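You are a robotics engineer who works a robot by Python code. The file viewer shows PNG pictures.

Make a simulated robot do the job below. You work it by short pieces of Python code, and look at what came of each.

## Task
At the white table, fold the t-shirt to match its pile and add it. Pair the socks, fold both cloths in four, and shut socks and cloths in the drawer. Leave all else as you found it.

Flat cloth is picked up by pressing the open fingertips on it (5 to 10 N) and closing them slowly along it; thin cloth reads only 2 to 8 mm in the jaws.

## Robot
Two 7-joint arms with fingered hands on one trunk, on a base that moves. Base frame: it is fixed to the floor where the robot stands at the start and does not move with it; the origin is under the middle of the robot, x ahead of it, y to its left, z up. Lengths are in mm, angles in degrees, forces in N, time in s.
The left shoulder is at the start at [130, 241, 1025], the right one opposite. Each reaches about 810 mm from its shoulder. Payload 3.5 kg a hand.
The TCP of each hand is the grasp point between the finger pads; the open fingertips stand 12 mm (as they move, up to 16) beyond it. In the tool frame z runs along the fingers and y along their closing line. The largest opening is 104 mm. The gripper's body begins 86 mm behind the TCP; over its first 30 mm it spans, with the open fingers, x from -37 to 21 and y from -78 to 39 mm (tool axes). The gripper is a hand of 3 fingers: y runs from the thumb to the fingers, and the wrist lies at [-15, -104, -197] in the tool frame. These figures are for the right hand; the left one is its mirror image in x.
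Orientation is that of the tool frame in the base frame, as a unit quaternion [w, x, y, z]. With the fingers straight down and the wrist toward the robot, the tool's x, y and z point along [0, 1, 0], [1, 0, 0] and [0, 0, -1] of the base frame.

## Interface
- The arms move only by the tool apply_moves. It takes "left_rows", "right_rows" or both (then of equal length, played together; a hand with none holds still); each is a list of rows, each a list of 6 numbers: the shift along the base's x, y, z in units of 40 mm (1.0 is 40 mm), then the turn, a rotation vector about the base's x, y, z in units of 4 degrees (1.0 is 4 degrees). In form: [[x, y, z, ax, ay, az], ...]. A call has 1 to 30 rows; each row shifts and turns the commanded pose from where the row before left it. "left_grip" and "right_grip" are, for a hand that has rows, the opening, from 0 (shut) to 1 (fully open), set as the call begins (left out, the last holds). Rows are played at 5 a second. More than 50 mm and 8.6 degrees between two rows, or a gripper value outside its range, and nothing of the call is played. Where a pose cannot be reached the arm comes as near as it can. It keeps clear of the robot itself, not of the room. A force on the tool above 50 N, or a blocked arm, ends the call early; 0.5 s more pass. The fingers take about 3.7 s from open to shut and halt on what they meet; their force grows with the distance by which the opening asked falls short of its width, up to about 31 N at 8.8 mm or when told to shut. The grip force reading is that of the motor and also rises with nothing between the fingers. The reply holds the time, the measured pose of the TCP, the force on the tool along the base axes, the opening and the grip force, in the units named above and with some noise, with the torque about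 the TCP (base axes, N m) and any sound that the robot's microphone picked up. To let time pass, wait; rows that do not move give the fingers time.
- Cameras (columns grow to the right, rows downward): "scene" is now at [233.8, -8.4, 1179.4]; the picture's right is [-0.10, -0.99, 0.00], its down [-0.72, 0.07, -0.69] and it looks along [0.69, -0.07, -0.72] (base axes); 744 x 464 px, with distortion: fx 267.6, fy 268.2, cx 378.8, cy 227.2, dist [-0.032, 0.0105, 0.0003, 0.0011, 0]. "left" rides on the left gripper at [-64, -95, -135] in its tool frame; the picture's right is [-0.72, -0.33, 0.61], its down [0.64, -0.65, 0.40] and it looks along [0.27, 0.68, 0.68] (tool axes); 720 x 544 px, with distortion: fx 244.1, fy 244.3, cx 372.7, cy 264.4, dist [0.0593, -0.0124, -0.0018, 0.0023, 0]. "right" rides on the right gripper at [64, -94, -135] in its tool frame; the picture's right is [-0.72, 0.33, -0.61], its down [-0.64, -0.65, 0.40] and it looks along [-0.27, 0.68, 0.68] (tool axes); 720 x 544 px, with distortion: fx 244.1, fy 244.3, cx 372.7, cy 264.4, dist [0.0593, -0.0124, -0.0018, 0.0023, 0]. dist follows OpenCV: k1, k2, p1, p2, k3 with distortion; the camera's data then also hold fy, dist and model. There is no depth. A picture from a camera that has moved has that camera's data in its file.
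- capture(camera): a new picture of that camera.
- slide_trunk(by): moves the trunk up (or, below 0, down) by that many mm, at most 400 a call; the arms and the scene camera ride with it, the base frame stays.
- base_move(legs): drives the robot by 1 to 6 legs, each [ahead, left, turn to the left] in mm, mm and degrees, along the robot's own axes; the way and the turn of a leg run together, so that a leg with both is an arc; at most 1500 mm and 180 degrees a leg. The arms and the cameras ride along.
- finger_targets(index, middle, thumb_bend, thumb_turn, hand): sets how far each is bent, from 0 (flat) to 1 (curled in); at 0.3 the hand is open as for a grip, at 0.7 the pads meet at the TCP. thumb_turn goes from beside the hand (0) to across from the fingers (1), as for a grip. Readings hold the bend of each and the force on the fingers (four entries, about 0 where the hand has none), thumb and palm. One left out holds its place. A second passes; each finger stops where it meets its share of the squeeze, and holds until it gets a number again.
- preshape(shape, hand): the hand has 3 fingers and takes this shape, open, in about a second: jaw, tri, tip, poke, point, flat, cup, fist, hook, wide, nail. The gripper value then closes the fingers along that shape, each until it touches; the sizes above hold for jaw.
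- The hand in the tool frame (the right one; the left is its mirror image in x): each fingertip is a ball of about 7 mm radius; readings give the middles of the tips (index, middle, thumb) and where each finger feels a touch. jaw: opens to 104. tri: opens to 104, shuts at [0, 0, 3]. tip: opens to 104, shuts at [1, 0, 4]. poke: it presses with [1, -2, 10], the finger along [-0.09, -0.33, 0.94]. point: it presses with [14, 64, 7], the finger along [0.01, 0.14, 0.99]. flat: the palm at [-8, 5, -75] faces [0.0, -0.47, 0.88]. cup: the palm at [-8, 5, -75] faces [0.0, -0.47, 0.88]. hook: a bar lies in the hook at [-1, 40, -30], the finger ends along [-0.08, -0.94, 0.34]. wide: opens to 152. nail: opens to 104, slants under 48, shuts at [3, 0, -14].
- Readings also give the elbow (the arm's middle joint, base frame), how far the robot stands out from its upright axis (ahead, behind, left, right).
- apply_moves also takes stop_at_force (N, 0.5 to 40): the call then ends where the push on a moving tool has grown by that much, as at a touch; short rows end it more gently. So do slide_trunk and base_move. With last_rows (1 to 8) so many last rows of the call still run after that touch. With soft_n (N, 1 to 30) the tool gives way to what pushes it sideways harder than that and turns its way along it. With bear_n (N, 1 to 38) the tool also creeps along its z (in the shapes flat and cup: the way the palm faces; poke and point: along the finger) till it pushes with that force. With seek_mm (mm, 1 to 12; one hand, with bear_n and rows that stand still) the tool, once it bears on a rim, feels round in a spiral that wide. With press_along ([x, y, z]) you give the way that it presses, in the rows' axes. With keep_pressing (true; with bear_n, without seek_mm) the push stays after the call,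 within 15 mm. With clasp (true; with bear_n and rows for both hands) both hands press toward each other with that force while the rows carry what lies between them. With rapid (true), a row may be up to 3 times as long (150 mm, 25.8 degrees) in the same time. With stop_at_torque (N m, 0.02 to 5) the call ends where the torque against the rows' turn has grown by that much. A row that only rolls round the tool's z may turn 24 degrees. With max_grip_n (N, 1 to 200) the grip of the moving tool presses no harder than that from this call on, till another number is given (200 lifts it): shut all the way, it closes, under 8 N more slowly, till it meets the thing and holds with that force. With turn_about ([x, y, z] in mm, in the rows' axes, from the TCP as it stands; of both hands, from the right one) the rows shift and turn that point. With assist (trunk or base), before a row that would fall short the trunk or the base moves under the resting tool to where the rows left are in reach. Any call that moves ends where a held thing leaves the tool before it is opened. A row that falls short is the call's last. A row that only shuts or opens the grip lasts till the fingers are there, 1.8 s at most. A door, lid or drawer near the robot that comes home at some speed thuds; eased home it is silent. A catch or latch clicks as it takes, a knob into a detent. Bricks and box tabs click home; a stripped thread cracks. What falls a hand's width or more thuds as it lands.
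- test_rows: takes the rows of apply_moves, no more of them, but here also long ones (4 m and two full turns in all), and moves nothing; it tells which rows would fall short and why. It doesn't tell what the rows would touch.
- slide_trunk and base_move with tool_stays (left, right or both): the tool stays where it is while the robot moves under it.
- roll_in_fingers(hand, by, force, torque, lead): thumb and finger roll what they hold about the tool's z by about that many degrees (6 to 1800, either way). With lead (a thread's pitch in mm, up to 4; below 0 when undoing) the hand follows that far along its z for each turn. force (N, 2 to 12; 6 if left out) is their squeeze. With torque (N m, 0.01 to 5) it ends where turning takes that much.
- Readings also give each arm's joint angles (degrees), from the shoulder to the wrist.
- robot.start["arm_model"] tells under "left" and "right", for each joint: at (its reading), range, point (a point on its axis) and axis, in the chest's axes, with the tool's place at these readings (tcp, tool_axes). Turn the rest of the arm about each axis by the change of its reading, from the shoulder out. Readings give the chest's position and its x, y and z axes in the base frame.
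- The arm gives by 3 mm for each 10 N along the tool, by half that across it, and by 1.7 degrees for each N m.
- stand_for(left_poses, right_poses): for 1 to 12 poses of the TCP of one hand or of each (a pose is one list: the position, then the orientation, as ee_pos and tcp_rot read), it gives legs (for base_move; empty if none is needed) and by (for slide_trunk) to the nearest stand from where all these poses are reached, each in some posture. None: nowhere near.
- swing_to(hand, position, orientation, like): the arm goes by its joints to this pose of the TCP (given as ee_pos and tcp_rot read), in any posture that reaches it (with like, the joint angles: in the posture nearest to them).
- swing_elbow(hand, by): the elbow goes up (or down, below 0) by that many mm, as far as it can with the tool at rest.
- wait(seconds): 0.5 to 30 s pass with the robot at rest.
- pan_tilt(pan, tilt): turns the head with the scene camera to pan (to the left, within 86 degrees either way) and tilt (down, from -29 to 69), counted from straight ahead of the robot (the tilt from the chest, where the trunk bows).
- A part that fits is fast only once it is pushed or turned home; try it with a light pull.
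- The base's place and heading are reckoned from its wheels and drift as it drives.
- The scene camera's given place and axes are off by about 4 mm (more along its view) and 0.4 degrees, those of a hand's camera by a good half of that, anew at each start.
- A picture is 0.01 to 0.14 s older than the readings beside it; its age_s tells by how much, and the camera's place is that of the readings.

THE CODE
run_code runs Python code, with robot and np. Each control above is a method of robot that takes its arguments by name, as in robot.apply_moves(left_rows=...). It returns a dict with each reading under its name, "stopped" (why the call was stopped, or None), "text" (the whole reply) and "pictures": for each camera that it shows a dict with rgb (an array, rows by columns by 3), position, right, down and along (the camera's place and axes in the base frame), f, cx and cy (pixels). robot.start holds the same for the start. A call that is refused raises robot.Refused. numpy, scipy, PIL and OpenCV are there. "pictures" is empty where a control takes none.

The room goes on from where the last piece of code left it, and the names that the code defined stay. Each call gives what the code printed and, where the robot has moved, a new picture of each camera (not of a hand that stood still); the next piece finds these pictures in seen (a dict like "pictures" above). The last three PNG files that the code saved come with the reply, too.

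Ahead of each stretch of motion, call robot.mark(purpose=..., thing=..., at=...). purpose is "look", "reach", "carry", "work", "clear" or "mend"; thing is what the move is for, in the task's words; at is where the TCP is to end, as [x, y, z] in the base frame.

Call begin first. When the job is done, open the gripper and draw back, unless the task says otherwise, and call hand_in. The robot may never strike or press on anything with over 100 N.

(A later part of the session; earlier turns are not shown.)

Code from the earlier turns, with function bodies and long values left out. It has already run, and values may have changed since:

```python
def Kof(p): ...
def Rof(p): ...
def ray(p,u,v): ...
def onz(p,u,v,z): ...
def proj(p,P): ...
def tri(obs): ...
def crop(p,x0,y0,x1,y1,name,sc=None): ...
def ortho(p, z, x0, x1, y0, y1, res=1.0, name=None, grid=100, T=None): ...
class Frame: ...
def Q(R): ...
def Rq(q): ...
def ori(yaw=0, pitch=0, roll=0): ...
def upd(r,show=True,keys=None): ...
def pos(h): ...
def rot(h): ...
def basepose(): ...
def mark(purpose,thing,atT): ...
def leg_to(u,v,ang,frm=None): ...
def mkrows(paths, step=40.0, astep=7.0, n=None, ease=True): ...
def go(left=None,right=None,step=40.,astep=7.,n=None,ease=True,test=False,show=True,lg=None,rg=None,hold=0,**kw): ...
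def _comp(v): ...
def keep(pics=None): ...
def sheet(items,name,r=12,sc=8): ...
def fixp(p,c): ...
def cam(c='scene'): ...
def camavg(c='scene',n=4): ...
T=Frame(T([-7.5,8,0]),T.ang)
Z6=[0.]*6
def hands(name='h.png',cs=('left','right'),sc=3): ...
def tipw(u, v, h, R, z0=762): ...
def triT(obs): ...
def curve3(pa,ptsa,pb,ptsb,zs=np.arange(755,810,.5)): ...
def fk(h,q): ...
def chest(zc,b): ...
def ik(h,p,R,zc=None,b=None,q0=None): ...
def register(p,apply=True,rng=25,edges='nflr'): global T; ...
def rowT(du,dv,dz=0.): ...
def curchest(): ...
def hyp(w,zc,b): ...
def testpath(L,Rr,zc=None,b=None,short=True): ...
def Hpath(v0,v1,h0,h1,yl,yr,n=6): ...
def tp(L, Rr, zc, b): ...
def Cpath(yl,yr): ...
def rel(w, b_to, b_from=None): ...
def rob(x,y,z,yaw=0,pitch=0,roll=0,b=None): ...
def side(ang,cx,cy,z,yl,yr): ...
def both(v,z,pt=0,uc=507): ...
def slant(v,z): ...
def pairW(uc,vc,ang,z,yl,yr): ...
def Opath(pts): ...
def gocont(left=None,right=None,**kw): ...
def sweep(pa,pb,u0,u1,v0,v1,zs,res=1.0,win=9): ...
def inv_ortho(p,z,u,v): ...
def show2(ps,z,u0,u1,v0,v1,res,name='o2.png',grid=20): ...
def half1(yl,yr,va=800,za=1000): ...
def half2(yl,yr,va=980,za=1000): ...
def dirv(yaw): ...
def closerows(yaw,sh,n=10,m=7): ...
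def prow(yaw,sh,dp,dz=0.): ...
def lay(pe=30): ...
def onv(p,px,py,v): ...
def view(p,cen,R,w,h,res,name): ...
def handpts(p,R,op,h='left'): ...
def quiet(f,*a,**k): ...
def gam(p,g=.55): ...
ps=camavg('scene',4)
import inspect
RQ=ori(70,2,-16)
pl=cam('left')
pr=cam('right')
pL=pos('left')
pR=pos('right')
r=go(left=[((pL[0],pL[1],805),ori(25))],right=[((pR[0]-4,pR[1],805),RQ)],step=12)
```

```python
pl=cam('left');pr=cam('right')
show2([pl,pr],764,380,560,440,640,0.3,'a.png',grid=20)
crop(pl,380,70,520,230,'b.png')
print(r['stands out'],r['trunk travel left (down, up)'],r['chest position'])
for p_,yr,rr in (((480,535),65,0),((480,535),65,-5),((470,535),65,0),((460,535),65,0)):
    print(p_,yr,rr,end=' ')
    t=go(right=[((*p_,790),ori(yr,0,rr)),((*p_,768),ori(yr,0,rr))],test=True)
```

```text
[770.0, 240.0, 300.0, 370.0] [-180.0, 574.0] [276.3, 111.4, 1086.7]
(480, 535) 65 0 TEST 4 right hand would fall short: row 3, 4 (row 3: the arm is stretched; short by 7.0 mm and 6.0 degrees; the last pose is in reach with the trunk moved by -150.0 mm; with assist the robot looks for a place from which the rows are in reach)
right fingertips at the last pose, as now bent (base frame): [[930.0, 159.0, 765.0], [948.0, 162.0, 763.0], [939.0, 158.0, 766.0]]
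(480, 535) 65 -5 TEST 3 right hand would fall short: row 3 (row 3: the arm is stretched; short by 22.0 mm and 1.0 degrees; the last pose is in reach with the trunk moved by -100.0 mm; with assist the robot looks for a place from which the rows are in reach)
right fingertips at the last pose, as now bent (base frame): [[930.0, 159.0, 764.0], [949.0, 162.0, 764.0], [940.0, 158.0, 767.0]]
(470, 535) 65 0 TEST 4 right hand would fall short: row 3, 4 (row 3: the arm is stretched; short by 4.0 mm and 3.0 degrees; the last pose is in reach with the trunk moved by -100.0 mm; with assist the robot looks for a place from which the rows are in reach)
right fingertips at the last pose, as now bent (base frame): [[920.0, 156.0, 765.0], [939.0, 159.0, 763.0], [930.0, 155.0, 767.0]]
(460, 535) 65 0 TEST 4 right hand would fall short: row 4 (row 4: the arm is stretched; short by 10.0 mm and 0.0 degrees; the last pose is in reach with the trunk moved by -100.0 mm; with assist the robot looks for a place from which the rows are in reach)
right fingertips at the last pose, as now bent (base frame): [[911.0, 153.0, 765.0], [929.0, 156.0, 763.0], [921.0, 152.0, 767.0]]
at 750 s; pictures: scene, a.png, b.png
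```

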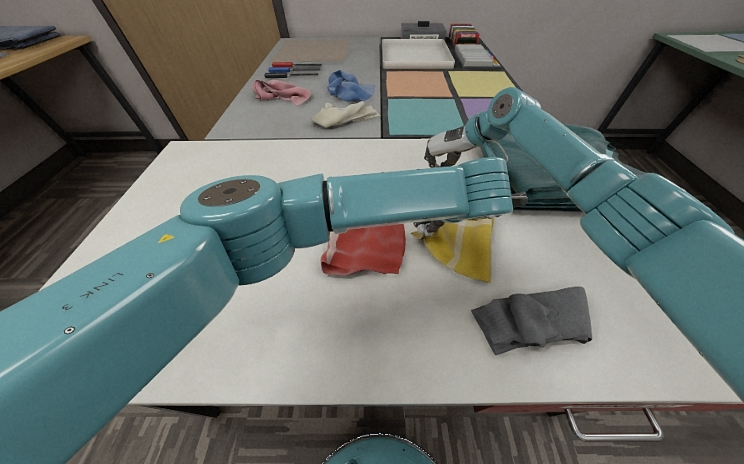

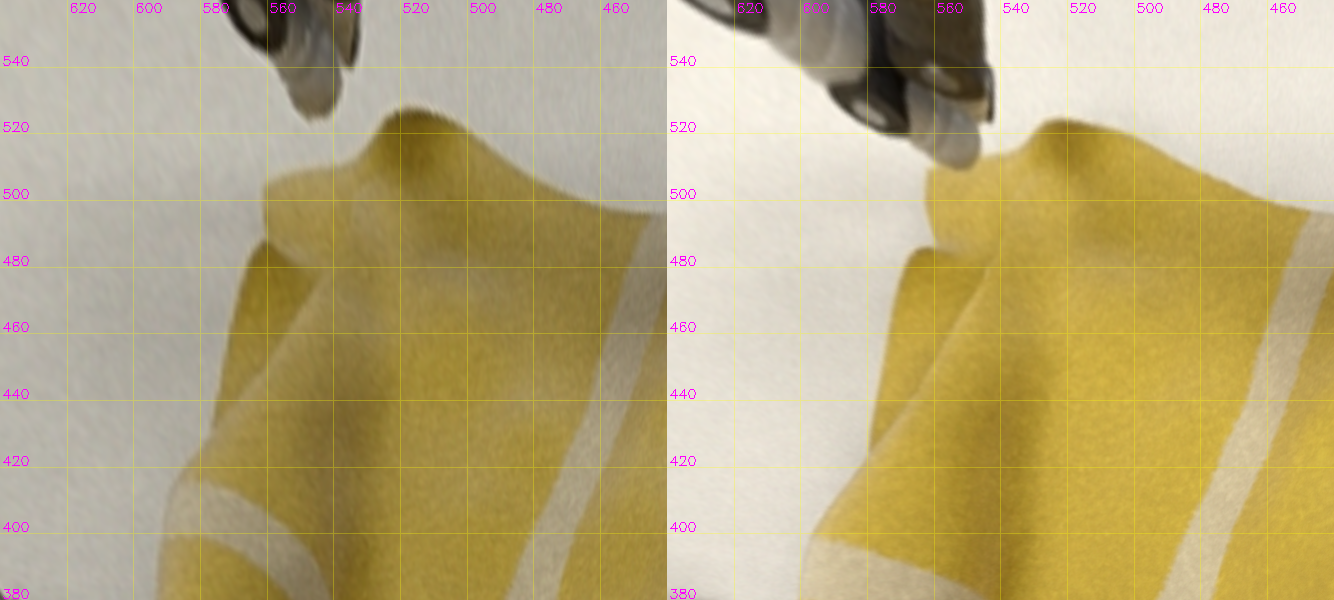

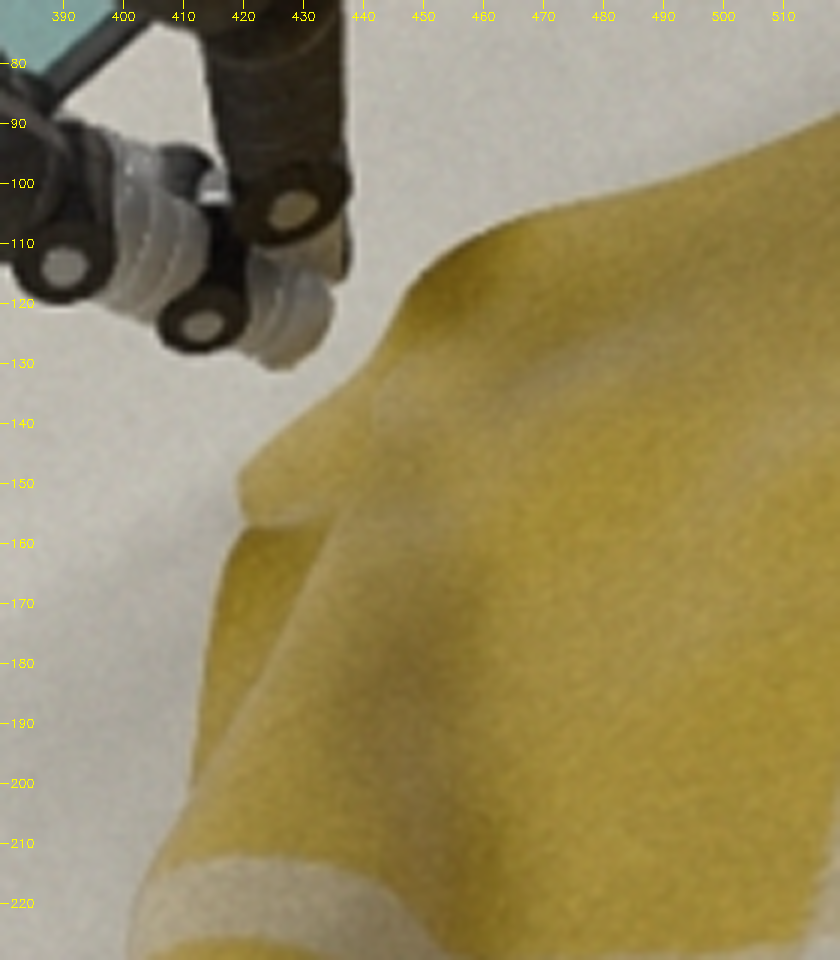

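```python
for p_,yr,rr in (((483,540),45,0),((483,540),35,0),((482,542),25,0),((483,540),45,-4)):
    print(p_,yr,rr,end=' ')
    t=go(right=[((*p_,795),ori(yr,0,rr)),((*p_,769),ori(yr,0,rr))],test=True)
```

```text
(483, 540) 45 0 TEST 6 every row is in reach
right fingertips at the last pose, as now bent (base frame): [[931.0, 165.0, 766.0], [950.0, 163.0, 764.0], [940.0, 160.0, 767.0]]
(483, 540) 35 0 TEST 8 every row is in reach
right fingertips at the last pose, as now bent (base frame): [[931.0, 166.0, 766.0], [950.0, 161.0, 764.0], [939.0, 160.0, 767.0]]
(482, 542) 25 0 TEST 9 every row is in reach
right fingertips at the last pose, as now bent (base frame): [[930.0, 169.0, 766.0], [947.0, 160.0, 764.0], [937.0, 162.0, 767.0]]
(483, 540) 45 -4 TEST 6 every row is in reach
right fingertips at the last pose, as now bent (base frame): [[931.0, 165.0, 765.0], [950.0, 163.0, 764.0], [940.0, 160.0, 767.0]]
at 752 s; pictures: scene
```

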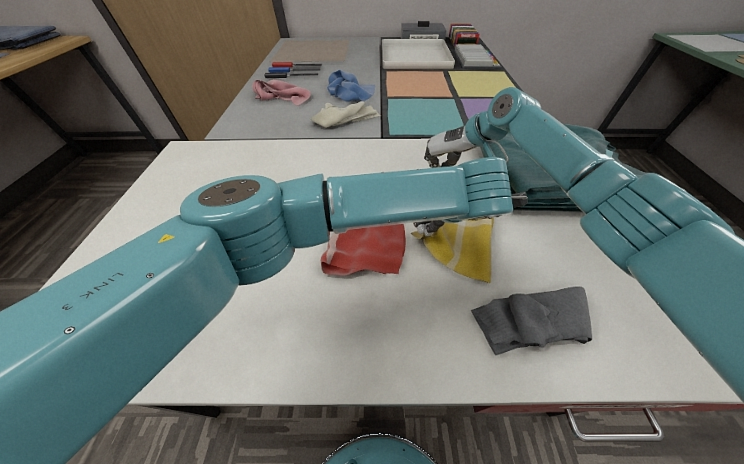

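```python
mark('mend','yellow cloth',(481,532,772))
t=go(right=[((481,532,800),ori(48)),((481,532,769),ori(48))],test=True)
if 'every row is in reach' in t['text']:
    go(right=[((481,532,800),ori(48)),((481,532,778),ori(48))],rg=0.3,astep=5,show=False)
    r=robot.apply_moves(right_rows=[Z6]*4,bear_n=6);upd(r,True)
    hands('h0.png')
```

```text
TEST 6 every row is in reach
right fingertips at the last pose, as now bent (base frame): [[931.0, 157.0, 766.0], [950.0, 156.0, 764.0], [940.0, 152.0, 767.0]]
t 755.3 stopped: None
  left T [302.1 587.9 801.5] F [-0.3, 1.5, -0.1] gap 0.0 gf 13.9 elb [ 135.  830. 1008.] q [88.8, -13.0, -88.0, 68.8, 38.4, -99.5, 103.7]
  right T [481.  532.8 772.3] F [-0.7, -1.6, 7.8] gap 32.4 gf 0.0 elb [ 146.  417. 1004.] q [86.0, 9.6, -55.2, 24.8, 79.9, -57.8, -45.9]
  > left_mean force: [-0.52, 1.12, -0.05]
  > right_mean force: [0.36, -1.41, 3.49]
  > right joints allow a turn about the tool's z of: [50.0, 0.0]
at 755 s; pictures: scene, right, h0.png
```

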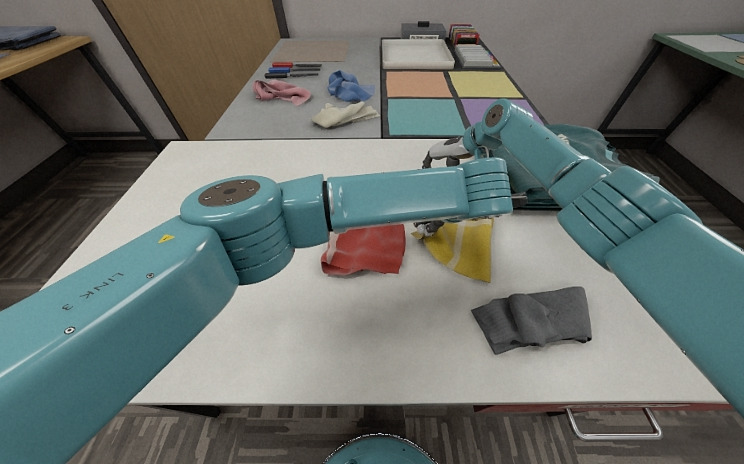

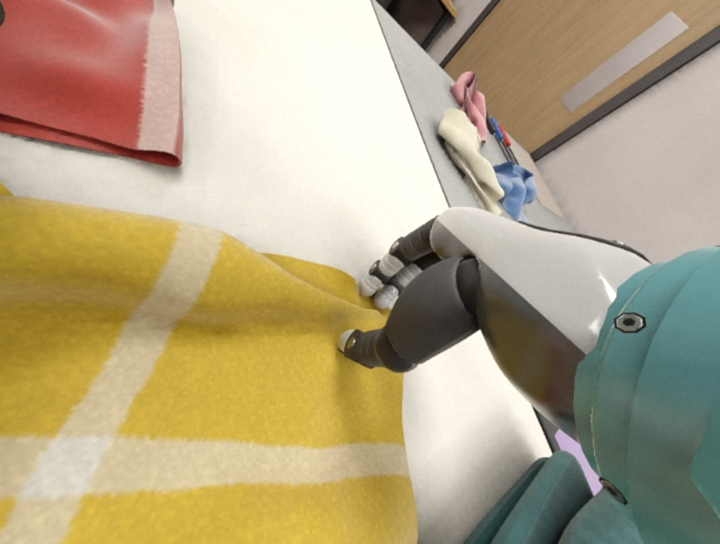

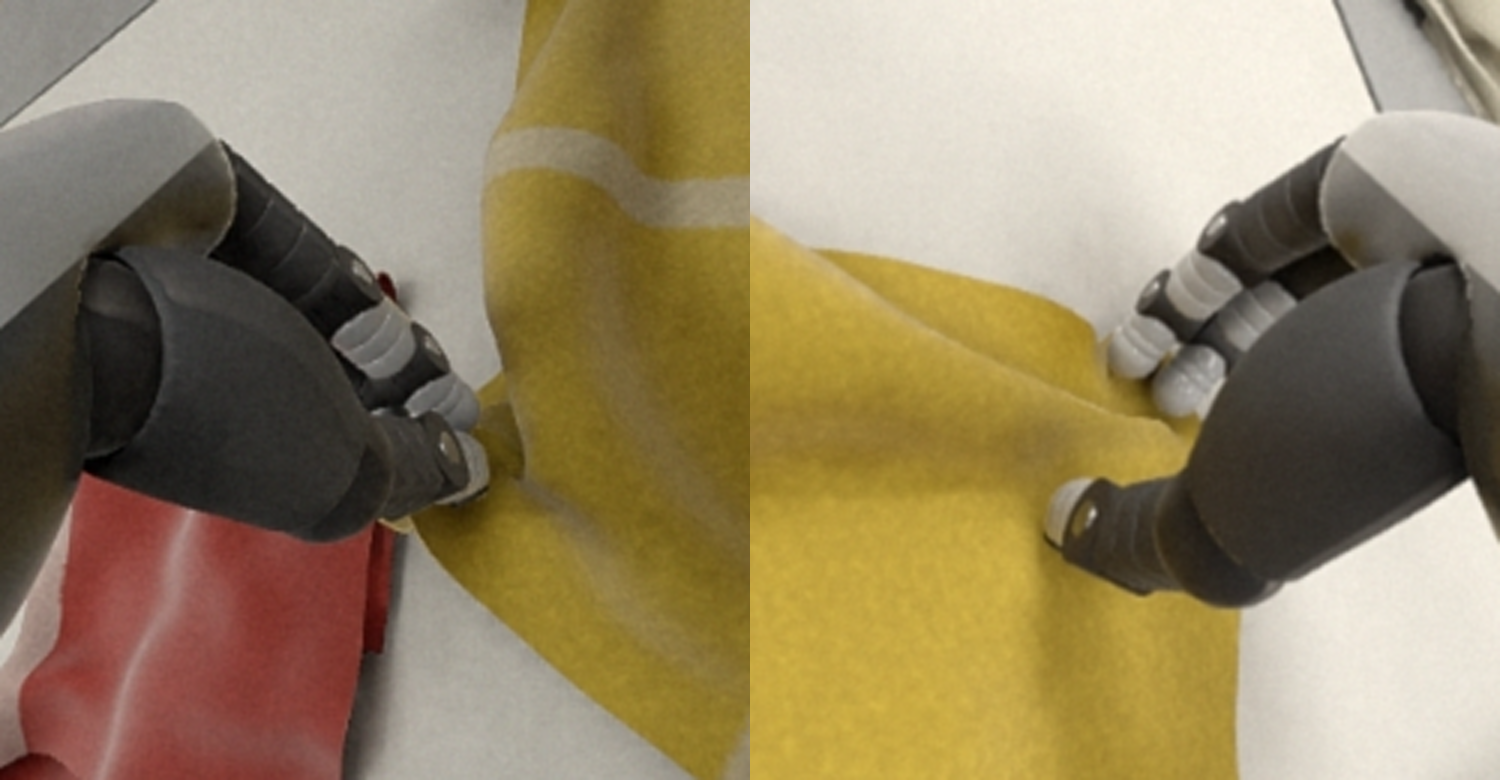

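```python
mark('work','yellow cloth',(477,528,772))
r=robot.apply_moves(right_rows=closerows(48,-6,9,6),right_grip=0,bear_n=6,max_grip_n=14);upd(r,True)
print(r['left_fingertips'],r['right_fingertips'])
hands()
```

```text
t 757.7 stopped: None
  left T [302.1 587.9 801.8] F [-0.2, 1.2, 0.0] gap 0.0 gf 13.8 elb [ 135.  830. 1008.] q [88.9, -13.0, -88.0, 68.8, 38.4, -99.6, 103.7]
  right T [477.6 528.3 773.5] F [0.4, -0.7, 7.1] gap 0.0 gf 14.1 elb [142. 403. 997.] q [84.5, 12.5, -55.6, 30.7, 78.9, -58.2, -42.7]
  > left_mean force: [-0.18, 1.36, 0.29]
  > right_mean force: [0.96, -0.03, 7.09]
  > right joints allow a turn about the tool's z of: [50.0, 0.0]
[[-3.9, 3.7, 4.7], [10.2, 1.5, 4.4], [1.8, -8.3, 3.4]] [[6.4, 2.6, 4.4], [-11.0, 1.9, 5.2], [0.1, -12.0, 4.6]]
at 758 s; pictures: scene, right, h.png
```

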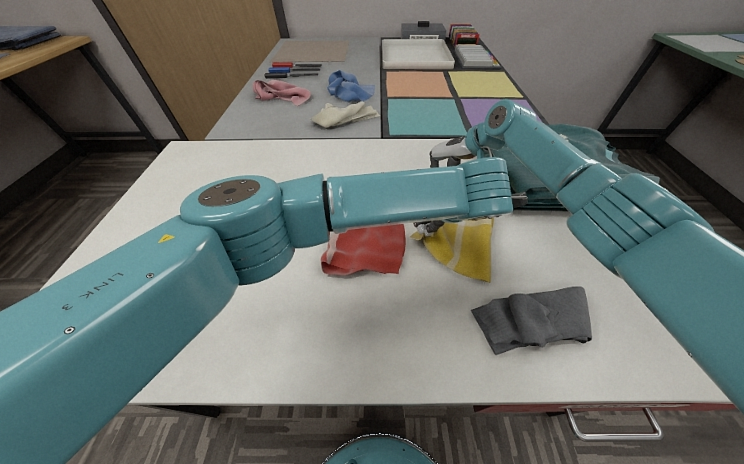

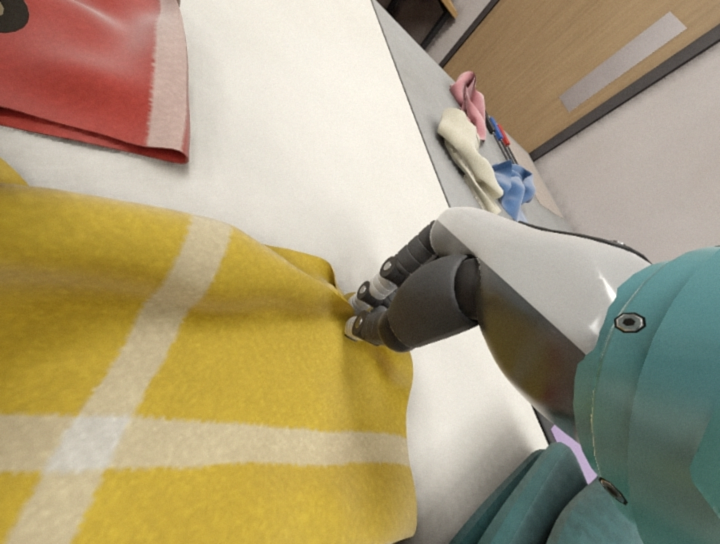

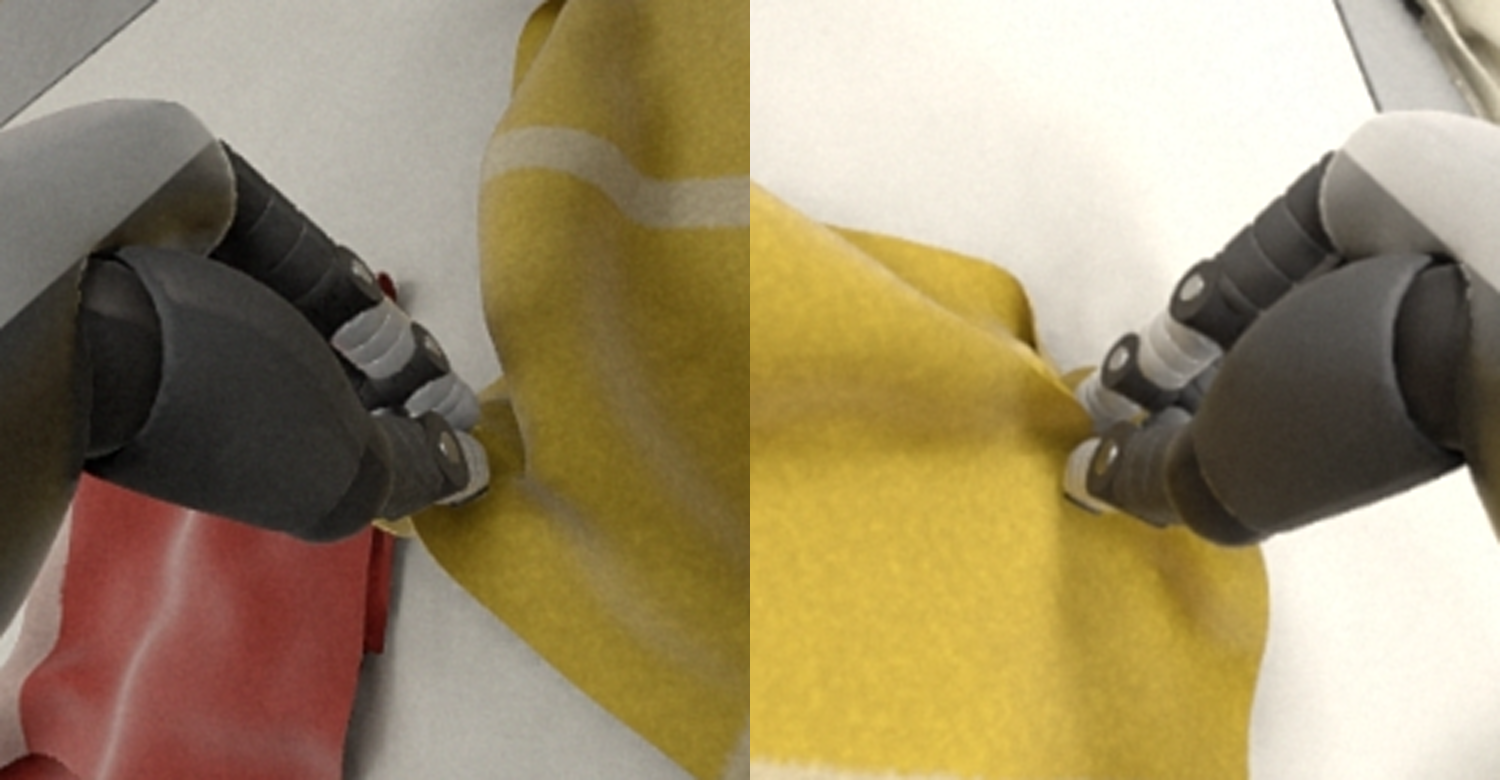

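```python
b=basepose()
for x,z,pt in ((600,1080,40),(640,1080,45),(560,1080,45)):
    L=[((315,600,880),ori(20,10)),((335,660,1000),ori(10,30)),rob(x,40,z,0,pt)]
    R_=[((460,490,880),ori(35,10)),((410,450,1000),ori(15,30)),rob(x,-190,z,-5,pt)]
    print(x,z,pt,end=' ');t=go(left=L,right=R_,test=True)
for x0 in (520,480):
    L=[((315,600,880),ori(20,10)),((335,660,1000),ori(10,30)),rob(600,40,1080,0,40),rob(x0,115,1035,0,40),rob(x0+140,115,920,0,30),rob(x0+250,115,785,0,20)]
    R_=[((460,490,880),ori(35,10)),((410,450,1000),ori(15,30)),rob(600,-190,1080,-5,40),rob(x0,-115,1035,-5,40),rob(x0+140,-115,920,-5,30),rob(x0+250,-115,785,-5,20)]
    print(x0,end=' ');t=go(left=L,right=R_,test=True)
```

```text
600 1080 40 TEST 13 every row is in reach
left fingertips at the last pose, as now bent (base frame): [[762.0, 293.0, 1079.0], [756.0, 307.0, 1078.0], [752.0, 295.0, 1071.0]]
right fingertips at the last pose, as now bent (base frame): [[824.0, 82.0, 1074.0], [828.0, 64.0, 1073.0], [815.0, 73.0, 1065.0]]
640 1080 45 TEST 13 every row is in reach
left fingertips at the last pose, as now bent (base frame): [[801.0, 305.0, 1079.0], [795.0, 319.0, 1078.0], [791.0, 307.0, 1071.0]]
right fingertips at the last pose, as now bent (base frame): [[862.0, 94.0, 1074.0], [866.0, 76.0, 1073.0], [854.0, 85.0, 1064.0]]
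560 1080 45 TEST 13 every row is in reach
left fingertips at the last pose, as now bent (base frame): [[724.0, 281.0, 1079.0], [718.0, 295.0, 1078.0], [714.0, 284.0, 1071.0]]
right fingertips at the last pose, as now bent (base frame): [[786.0, 70.0, 1074.0], [790.0, 53.0, 1073.0], [777.0, 61.0, 1064.0]]
520 TEST 27 every row is in reach
left fingertips at the last pose, as now bent (base frame): [[903.0, 414.0, 782.0], [896.0, 428.0, 781.0], [890.0, 415.0, 778.0]]
right fingertips at the last pose, as now bent (base frame): [[964.0, 203.0, 777.0], [968.0, 185.0, 776.0], [953.0, 193.0, 773.0]]
480 TEST 28 left hand would fall short: row 16, 17 (row 16: joint 4 at its end (1 is at the shoulder); short by 12.0 mm and 0.0 degrees; another posture of the arm reaches the last pose; with assist the robot looks for a place from which the rows are in reach)
right hand would fall short: row 16, 17 (row 16: joint 4, 6 at its end (1 is at the shoulder); short by 37.0 mm and 0.0 degrees; the last pose is in reach with the trunk moved by -50.0 mm; with assist the robot looks for a place from which the rows are in reach)
left fingertips at the last pose, as now bent (base frame): [[864.0, 402.0, 782.0], [858.0, 416.0, 781.0], [852.0, 404.0, 778.0]]
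right fingertips at the last pose, as now bent (base frame): [[926.0, 191.0, 777.0], [930.0, 174.0, 776.0], [914.0, 182.0, 773.0]]
at 758 s; pictures: scene
```

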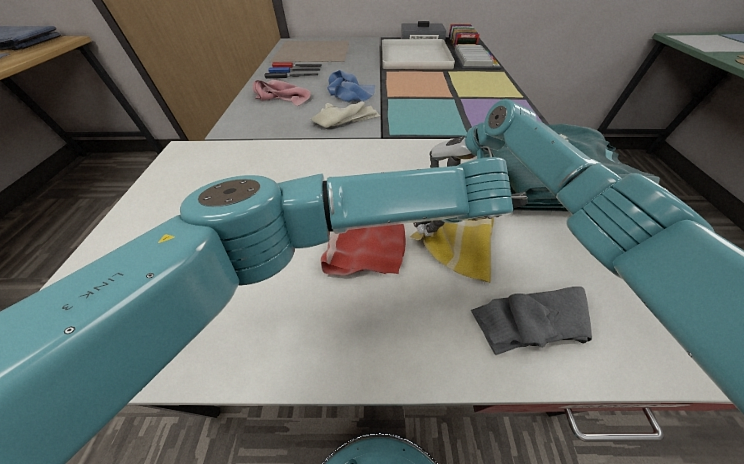

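```python
L=[((315,600,880),ori(20,10)),((335,628,1000),ori(10,28)),((362,662,1100),ori(0,40))]
R_=[((458,490,880),ori(35,10)),((412,450,1000),ori(10,28)),((372,440,1100),ori(-10,40))]
t=go(left=L,right=R_,test=True)
if 'every row is in reach' in t['text']:
    mark('carry','yellow cloth',(362,662,1100))
    r=go(left=L,right=R_,step=22)
    print(r['left_fingertips'],r['right_fingertips'])
    hands()
```

```text
TEST 13 every row is in reach
left fingertips at the last pose, as now bent (base frame): [[792.0, 242.0, 1099.0], [786.0, 256.0, 1098.0], [782.0, 244.0, 1091.0]]
right fingertips at the last pose, as now bent (base frame): [[864.0, 42.0, 1094.0], [867.0, 24.0, 1093.0], [854.0, 34.0, 1085.0]]
t 762.2 stopped: None
  left T [ 362.4  661.9 1099.5] F [0.3, 1.1, -0.9] gap 0.0 gf 14.0 elb [ 146.  956. 1169.] q [120.7, 11.2, -87.8, 104.1, 30.1, -94.1, 89.7]
  right T [ 370.9  438.8 1094.8] F [-2.2, 0.5, -0.1] gap 0.0 gf 14.3 elb [  72.  242. 1028.] q [85.1, 46.0, -45.6, 123.6, 20.6, -91.6, 57.3]
  > left joints allow a turn about the tool's z of: [170.0, -100.0]
  > right joints allow a turn about the tool's z of: [30.0, -230.0]
[[-3.9, 3.7, 4.7], [10.2, 1.5, 4.4], [1.8, -8.3, 3.4]] [[6.9, 0.9, 4.1], [-10.2, 2.1, 5.5], [0.1, -12.0, 4.6]]
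at 762 s; pictures: scene, right, left, h.png
```

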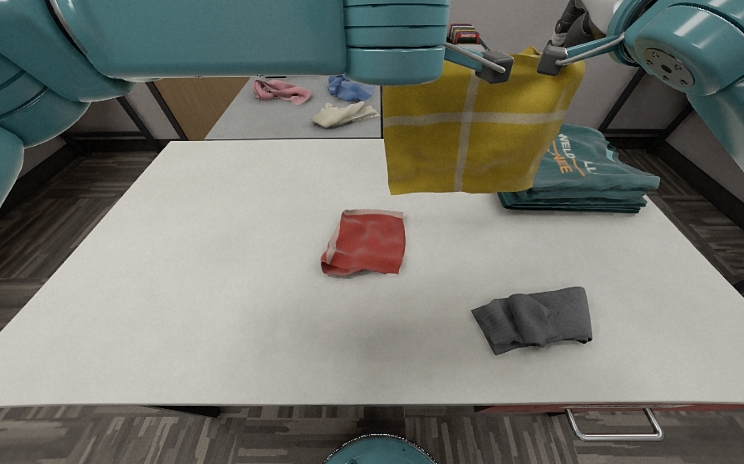

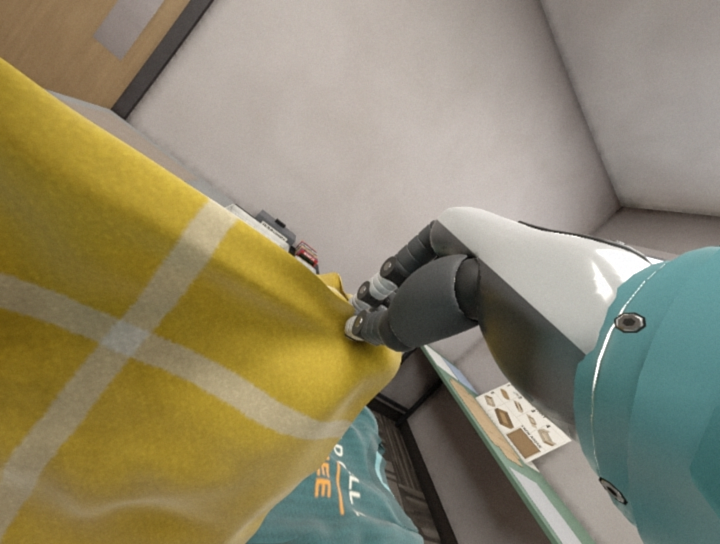

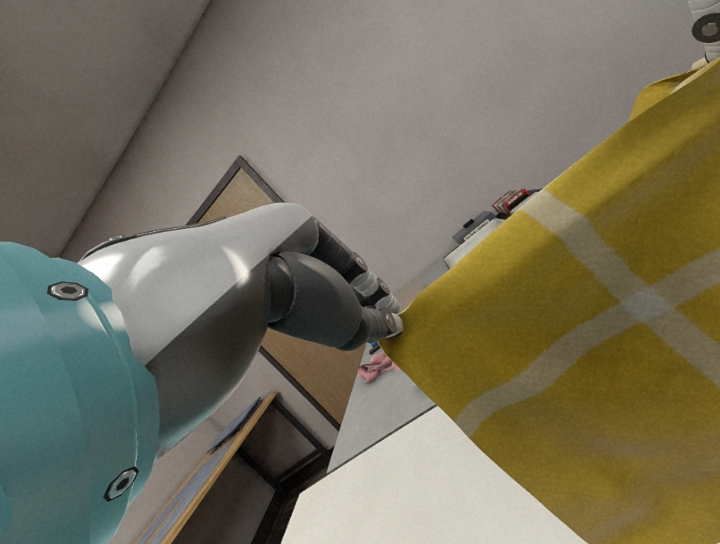

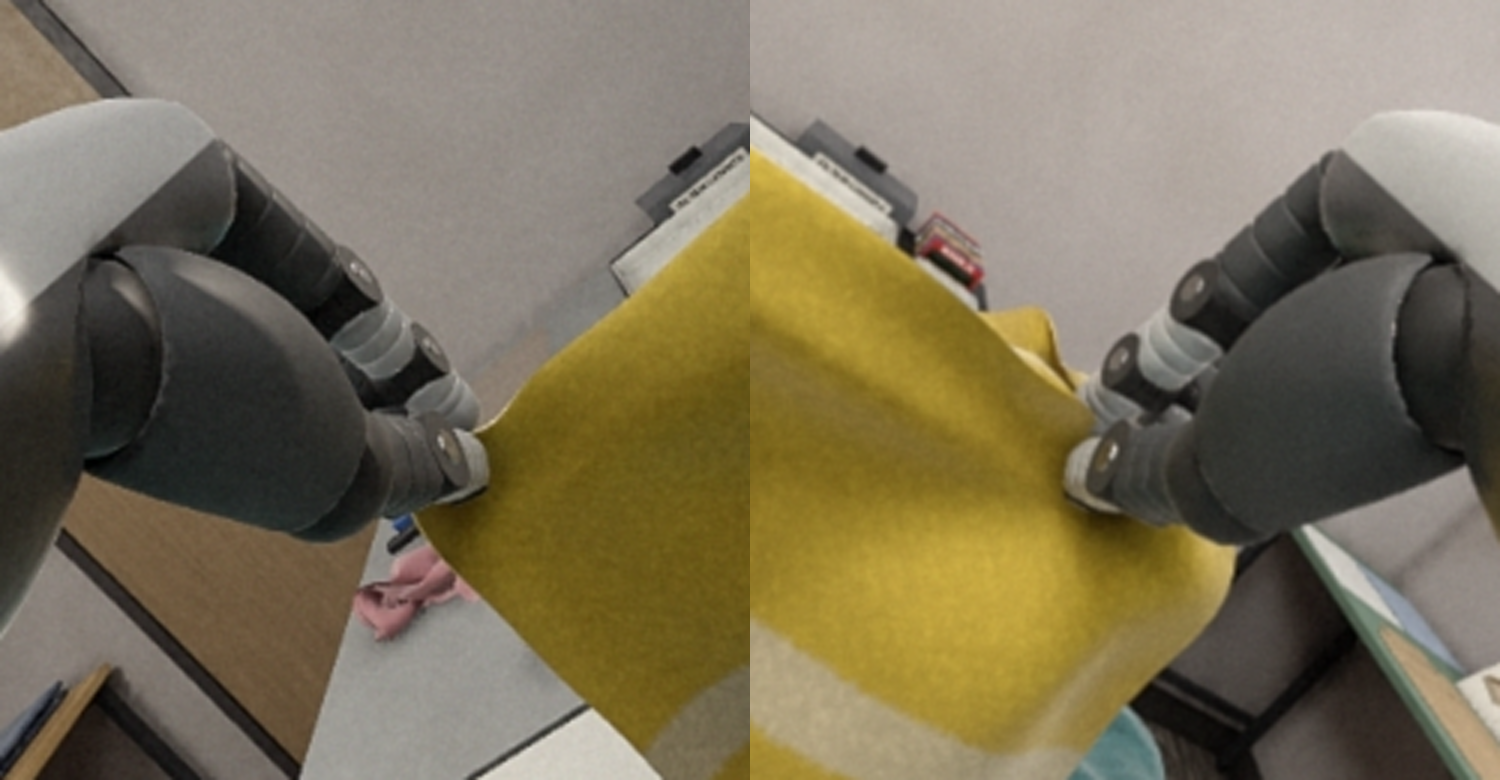

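```python
ps=camavg('scene',4)
crop(ps,360,20,680,230,'a.png')
pl=cam('left');pr=cam('right')
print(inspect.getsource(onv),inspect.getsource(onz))
def onu(p,x,y,u):
    a=onz(p,x,y,760.);c=T.inv(np.array(p['position']));a=np.array(a);s=(u-c[0])/(a[0]-c[0]);return (c+s*(a-c)).round()
for xy in ((390,194),(458,191),(525,189),(535,183),(385,120),(467,117),(565,115)):
    print(xy,onu(ps,*xy,360))
```

```text
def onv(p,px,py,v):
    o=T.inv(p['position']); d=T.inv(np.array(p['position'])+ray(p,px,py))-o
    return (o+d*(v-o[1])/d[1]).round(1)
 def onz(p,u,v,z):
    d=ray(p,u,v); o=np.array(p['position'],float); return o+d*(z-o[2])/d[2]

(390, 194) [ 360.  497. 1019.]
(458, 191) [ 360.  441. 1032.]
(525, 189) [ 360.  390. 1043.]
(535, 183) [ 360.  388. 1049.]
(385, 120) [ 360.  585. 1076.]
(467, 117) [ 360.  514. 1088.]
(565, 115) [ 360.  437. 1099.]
at 763 s; pictures: a.png
```

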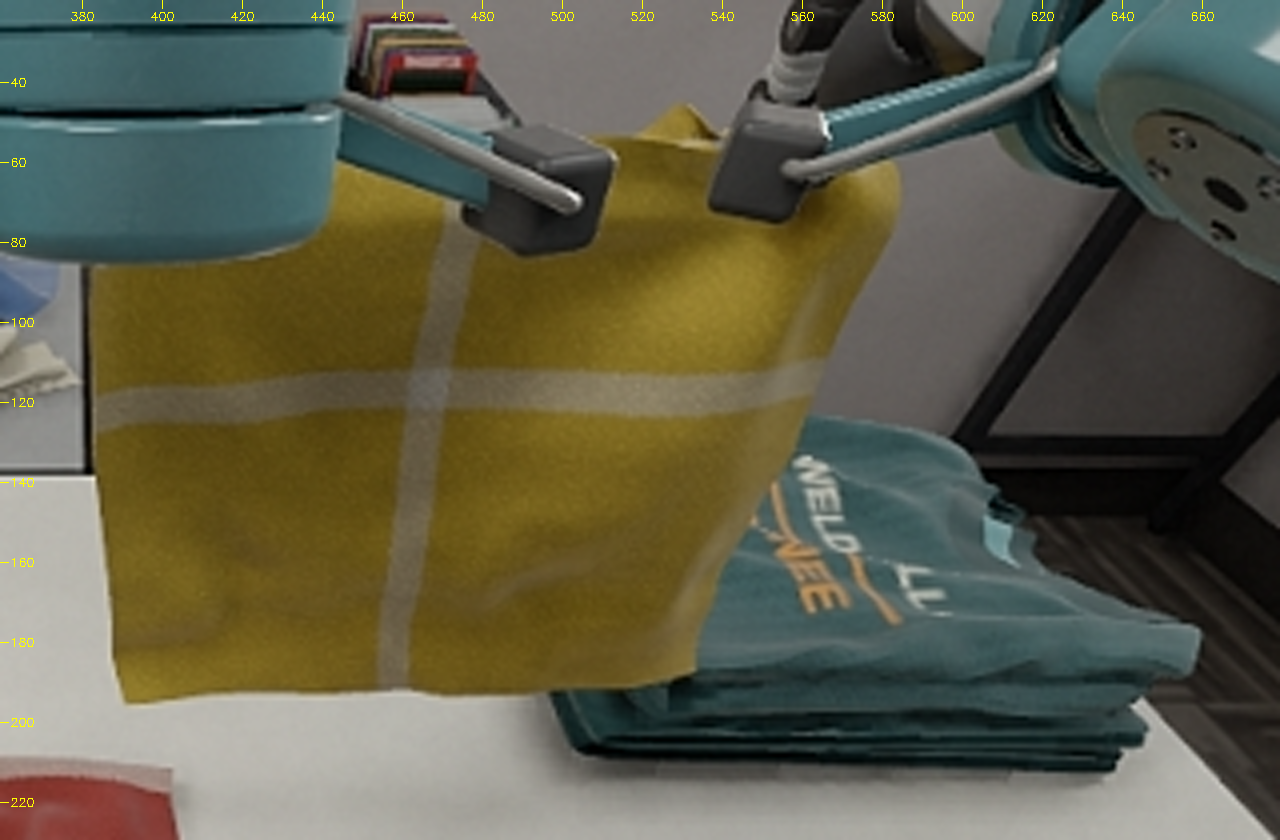

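```python
def onu(p,px,py,u):
    o=T.inv(p['position']); d=T.inv(np.array(p['position'])+ray(p,px,py))-o
    return (o+d*(u-o[0])/d[0]).round(1)
H=[onu(ps,*xy,365) for xy in ((390,194),(458,191),(533,187),(385,120),(467,117),(565,115))]
print(H)
if min(h[2] for h in H)>805:
    mark('carry','yellow cloth',(285,910,1100))
    r=robot.base_move(legs=[leg_to(-330,935,0)]);upd(r,True)
    print(register(cam('scene')));print(basepose())
```

```text
[array([365. , 660.1, 836.8]), array([365. , 518.2, 844.9]), array([365. , 364.4, 856.1]), array([ 365. ,  673.4, 1002.4]), array([ 365. ,  540. , 1007.6]), array([ 365. ,  380.4, 1012.1])]
t 765.2 stopped: None
  left T [ 284.1  915.9 1099.5] F [-0.1, 0.4, -0.9] gap 0.0 gf 13.9 elb [  65. 1206. 1169.] q [120.7, 11.1, -87.8, 104.1, 30.0, -94.2, 89.8]
  right T [ 296.   693.1 1095.5] F [-1.5, 0.7, 0.4] gap 0.0 gf 13.9 elb [1.000e+00 4.940e+02 1.028e+03] q [85.3, 45.7, -45.7, 123.4, 20.3, -92.1, 57.4]
reg [ 0.7  -2.61 -0.08] {'n': (33, -0.3), 'f': (16, -0.7), 'l': (33, 0.0), 'r': (0, 0.0)}
None
[-3.28088382e+02  9.32804021e+02  3.95596896e-01]
at 765 s; pictures: scene, right, left
```

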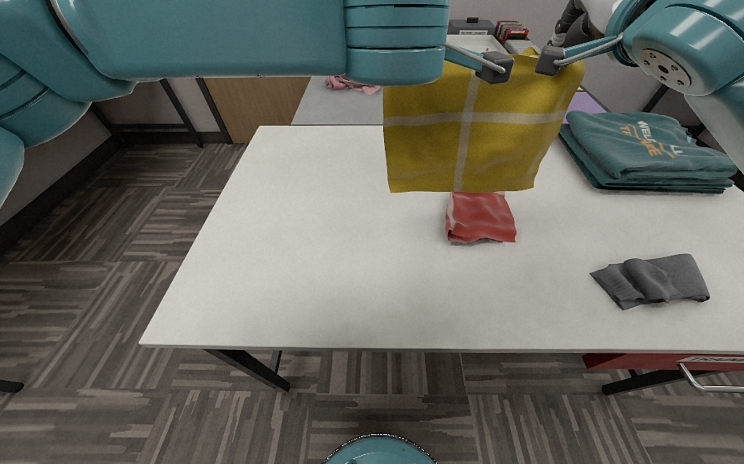

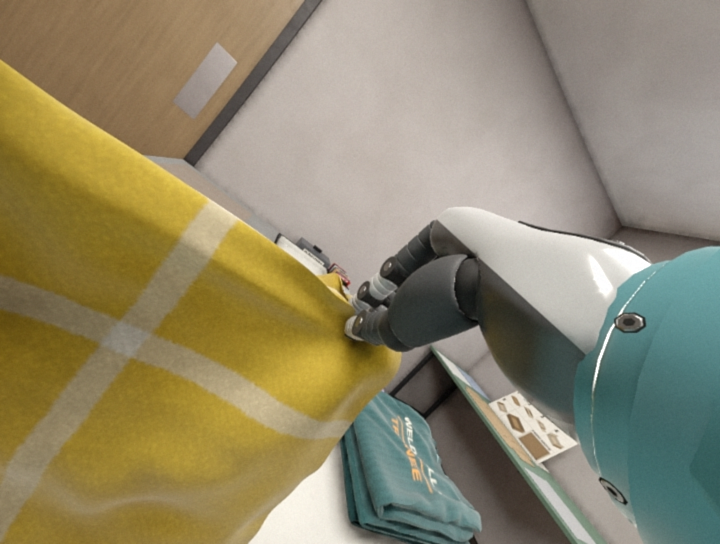

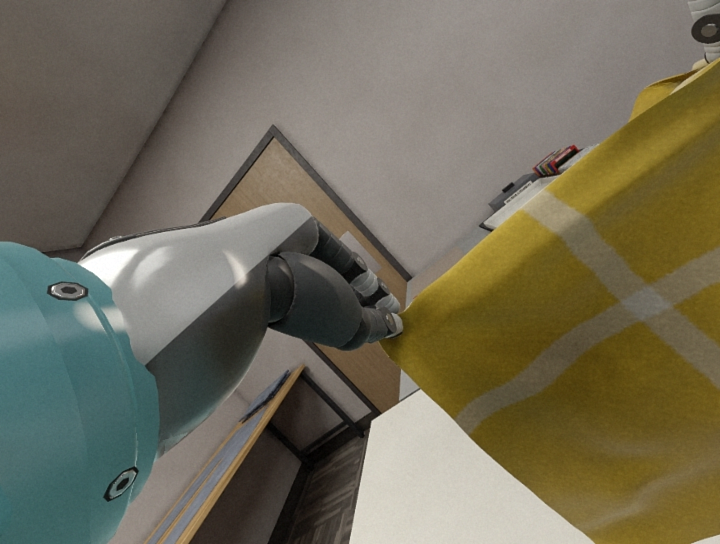

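```python
def laypath(u0,u1,pt):
    W=[(u0+35,1085,40,-45),(u0,1035,40,0),(u0+45,1008,40,0),(u0+110,968,38,0),(u0+180,905,34,0),(u0+240,835,30,0),(u1,783,pt,0)]
    L=[((u,1110+dv,z),ori(0,p)) for u,z,p,dv in W];R_=[((u+3,890+dv,z),ori(-10,p)) for u,z,p,dv in W]
    return L,R_
for u0,u1,pt in ((190,465,25),(190,475,30),(180,455,20)):
    L,R_=laypath(u0,u1,pt);print(u0,u1,pt,end=' ');t=go(left=L,right=R_,test=True)
```

```text
190 465 25 TEST 19 left hand would fall short: row 7 (row 7: joint 4 at its end (1 is at the shoulder); short by 14.0 mm and 0.0 degrees; another posture of the arm reaches the last pose; with assist the robot looks for a place from which the rows are in reach)
left fingertips at the last pose, as now bent (base frame): [[758.0, 698.0, 781.0], [752.0, 712.0, 780.0], [747.0, 699.0, 776.0]]
right fingertips at the last pose, as now bent (base frame): [[822.0, 498.0, 780.0], [826.0, 482.0, 779.0], [811.0, 490.0, 774.0]]
190 475 30 TEST 19 left hand would fall short: row 7 (row 7: joint 4 at its end (1 is at the shoulder); short by 16.0 mm and 0.0 degrees; another posture of the arm reaches the last pose; with assist the robot looks for a place from which the rows are in reach)
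left fingertips at the last pose, as now bent (base frame): [[768.0, 701.0, 781.0], [762.0, 714.0, 780.0], [757.0, 702.0, 775.0]]
right fingertips at the last pose, as now bent (base frame): [[832.0, 501.0, 780.0], [835.0, 485.0, 780.0], [822.0, 493.0, 774.0]]
180 455 20 TEST 19 left hand would fall short: row 7, 8 (row 7: joint 4 at its end (1 is at the shoulder); short by 22.0 mm and 0.0 degrees; another posture of the arm reaches the last pose; with assist the robot looks for a place from which the rows are in reach)
left fingertips at the last pose, as now bent (base frame): [[749.0, 694.0, 780.0], [742.0, 708.0, 780.0], [736.0, 696.0, 776.0]]
right fingertips at the last pose, as now bent (base frame): [[812.0, 495.0, 780.0], [816.0, 479.0, 779.0], [801.0, 487.0, 775.0]]
at 766 s; pictures: scene
```

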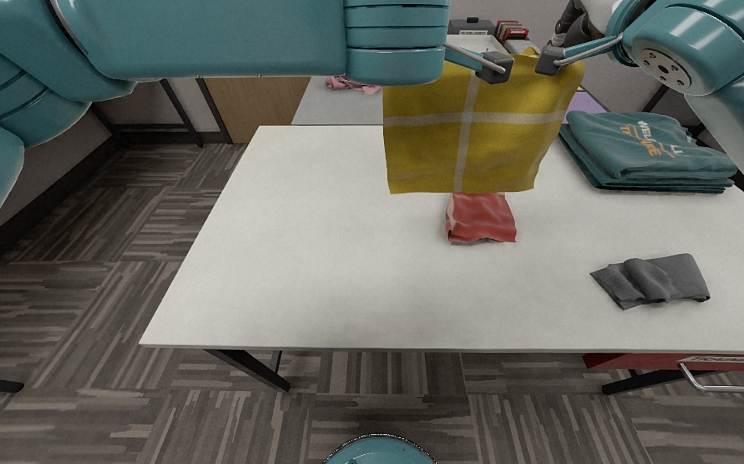

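```python
L,R_=laypath(207,487,30);t=go(left=L,right=R_,test=True)
if 'every row is in reach' in t['text']:
    mark('carry','yellow cloth',(487,1110,783))
    r=go(left=L,right=R_,step=24)
    ps=camavg('scene',3);pl=cam('left');pr=cam('right')
    show2([ps],764,150,560,760,1200,0.5,'a.png',grid=50);hands()
```

```text
TEST 19 right hand would fall short: row 19 (row 19: the arm is stretched; short by 11.0 mm and 0.0 degrees; the last pose is in reach with the trunk moved by -50.0 mm; with assist the robot looks for a place from which the rows are in reach)
left fingertips at the last pose, as now bent (base frame): [[780.0, 704.0, 782.0], [773.0, 718.0, 781.0], [768.0, 706.0, 776.0]]
right fingertips at the last pose, as now bent (base frame): [[843.0, 505.0, 780.0], [847.0, 488.0, 780.0], [833.0, 496.0, 774.0]]
at 766 s; pictures: scene
```

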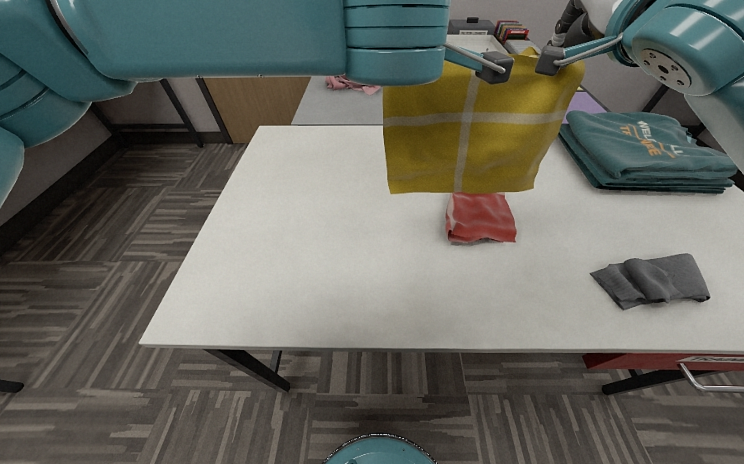

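```python
L,R_=laypath(204,475,31);t=go(left=L,right=R_,test=True)
if 'every row is in reach' in t['text']:
    mark('carry','yellow cloth',(475,1110,783))
    r=go(left=L,right=R_,step=24)
    ps=camavg('scene',3);pl=cam('left');pr=cam('right')
    show2([ps],764,150,560,760,1200,0.5,'a.png',grid=50);hands()
```

```text
TEST 19 every row is in reach
left fingertips at the last pose, as now bent (base frame): [[768.0, 701.0, 781.0], [762.0, 715.0, 780.0], [757.0, 702.0, 775.0]]
right fingertips at the last pose, as now bent (base frame): [[832.0, 501.0, 780.0], [835.0, 485.0, 780.0], [822.0, 493.0, 774.0]]
t 769.7 stopped: None
  left T [ 211.2 1108.3 1030.8] F [0.0, 0.9, -0.9] gap 0.0 gf 14.0 elb [ -25. 1403. 1112.] q [113.3, 53.1, -90.3, 143.3, 22.2, -89.5, 90.3]
  right T [ 211.8  889.6 1026.3] F [-1.9, -0.4, 0.0] gap 0.0 gf 14.1 elb [  65.  643. 1166.] q [121.8, 15.9, -98.8, 126.6, 31.9, -113.8, 110.5]
  > left joints allow a turn about the tool's z of: [270.0, -70.0]
  > right joints allow a turn about the tool's z of: [50.0, -280.0]
at 771 s; pictures: scene, right, left, a.png, h.png
```

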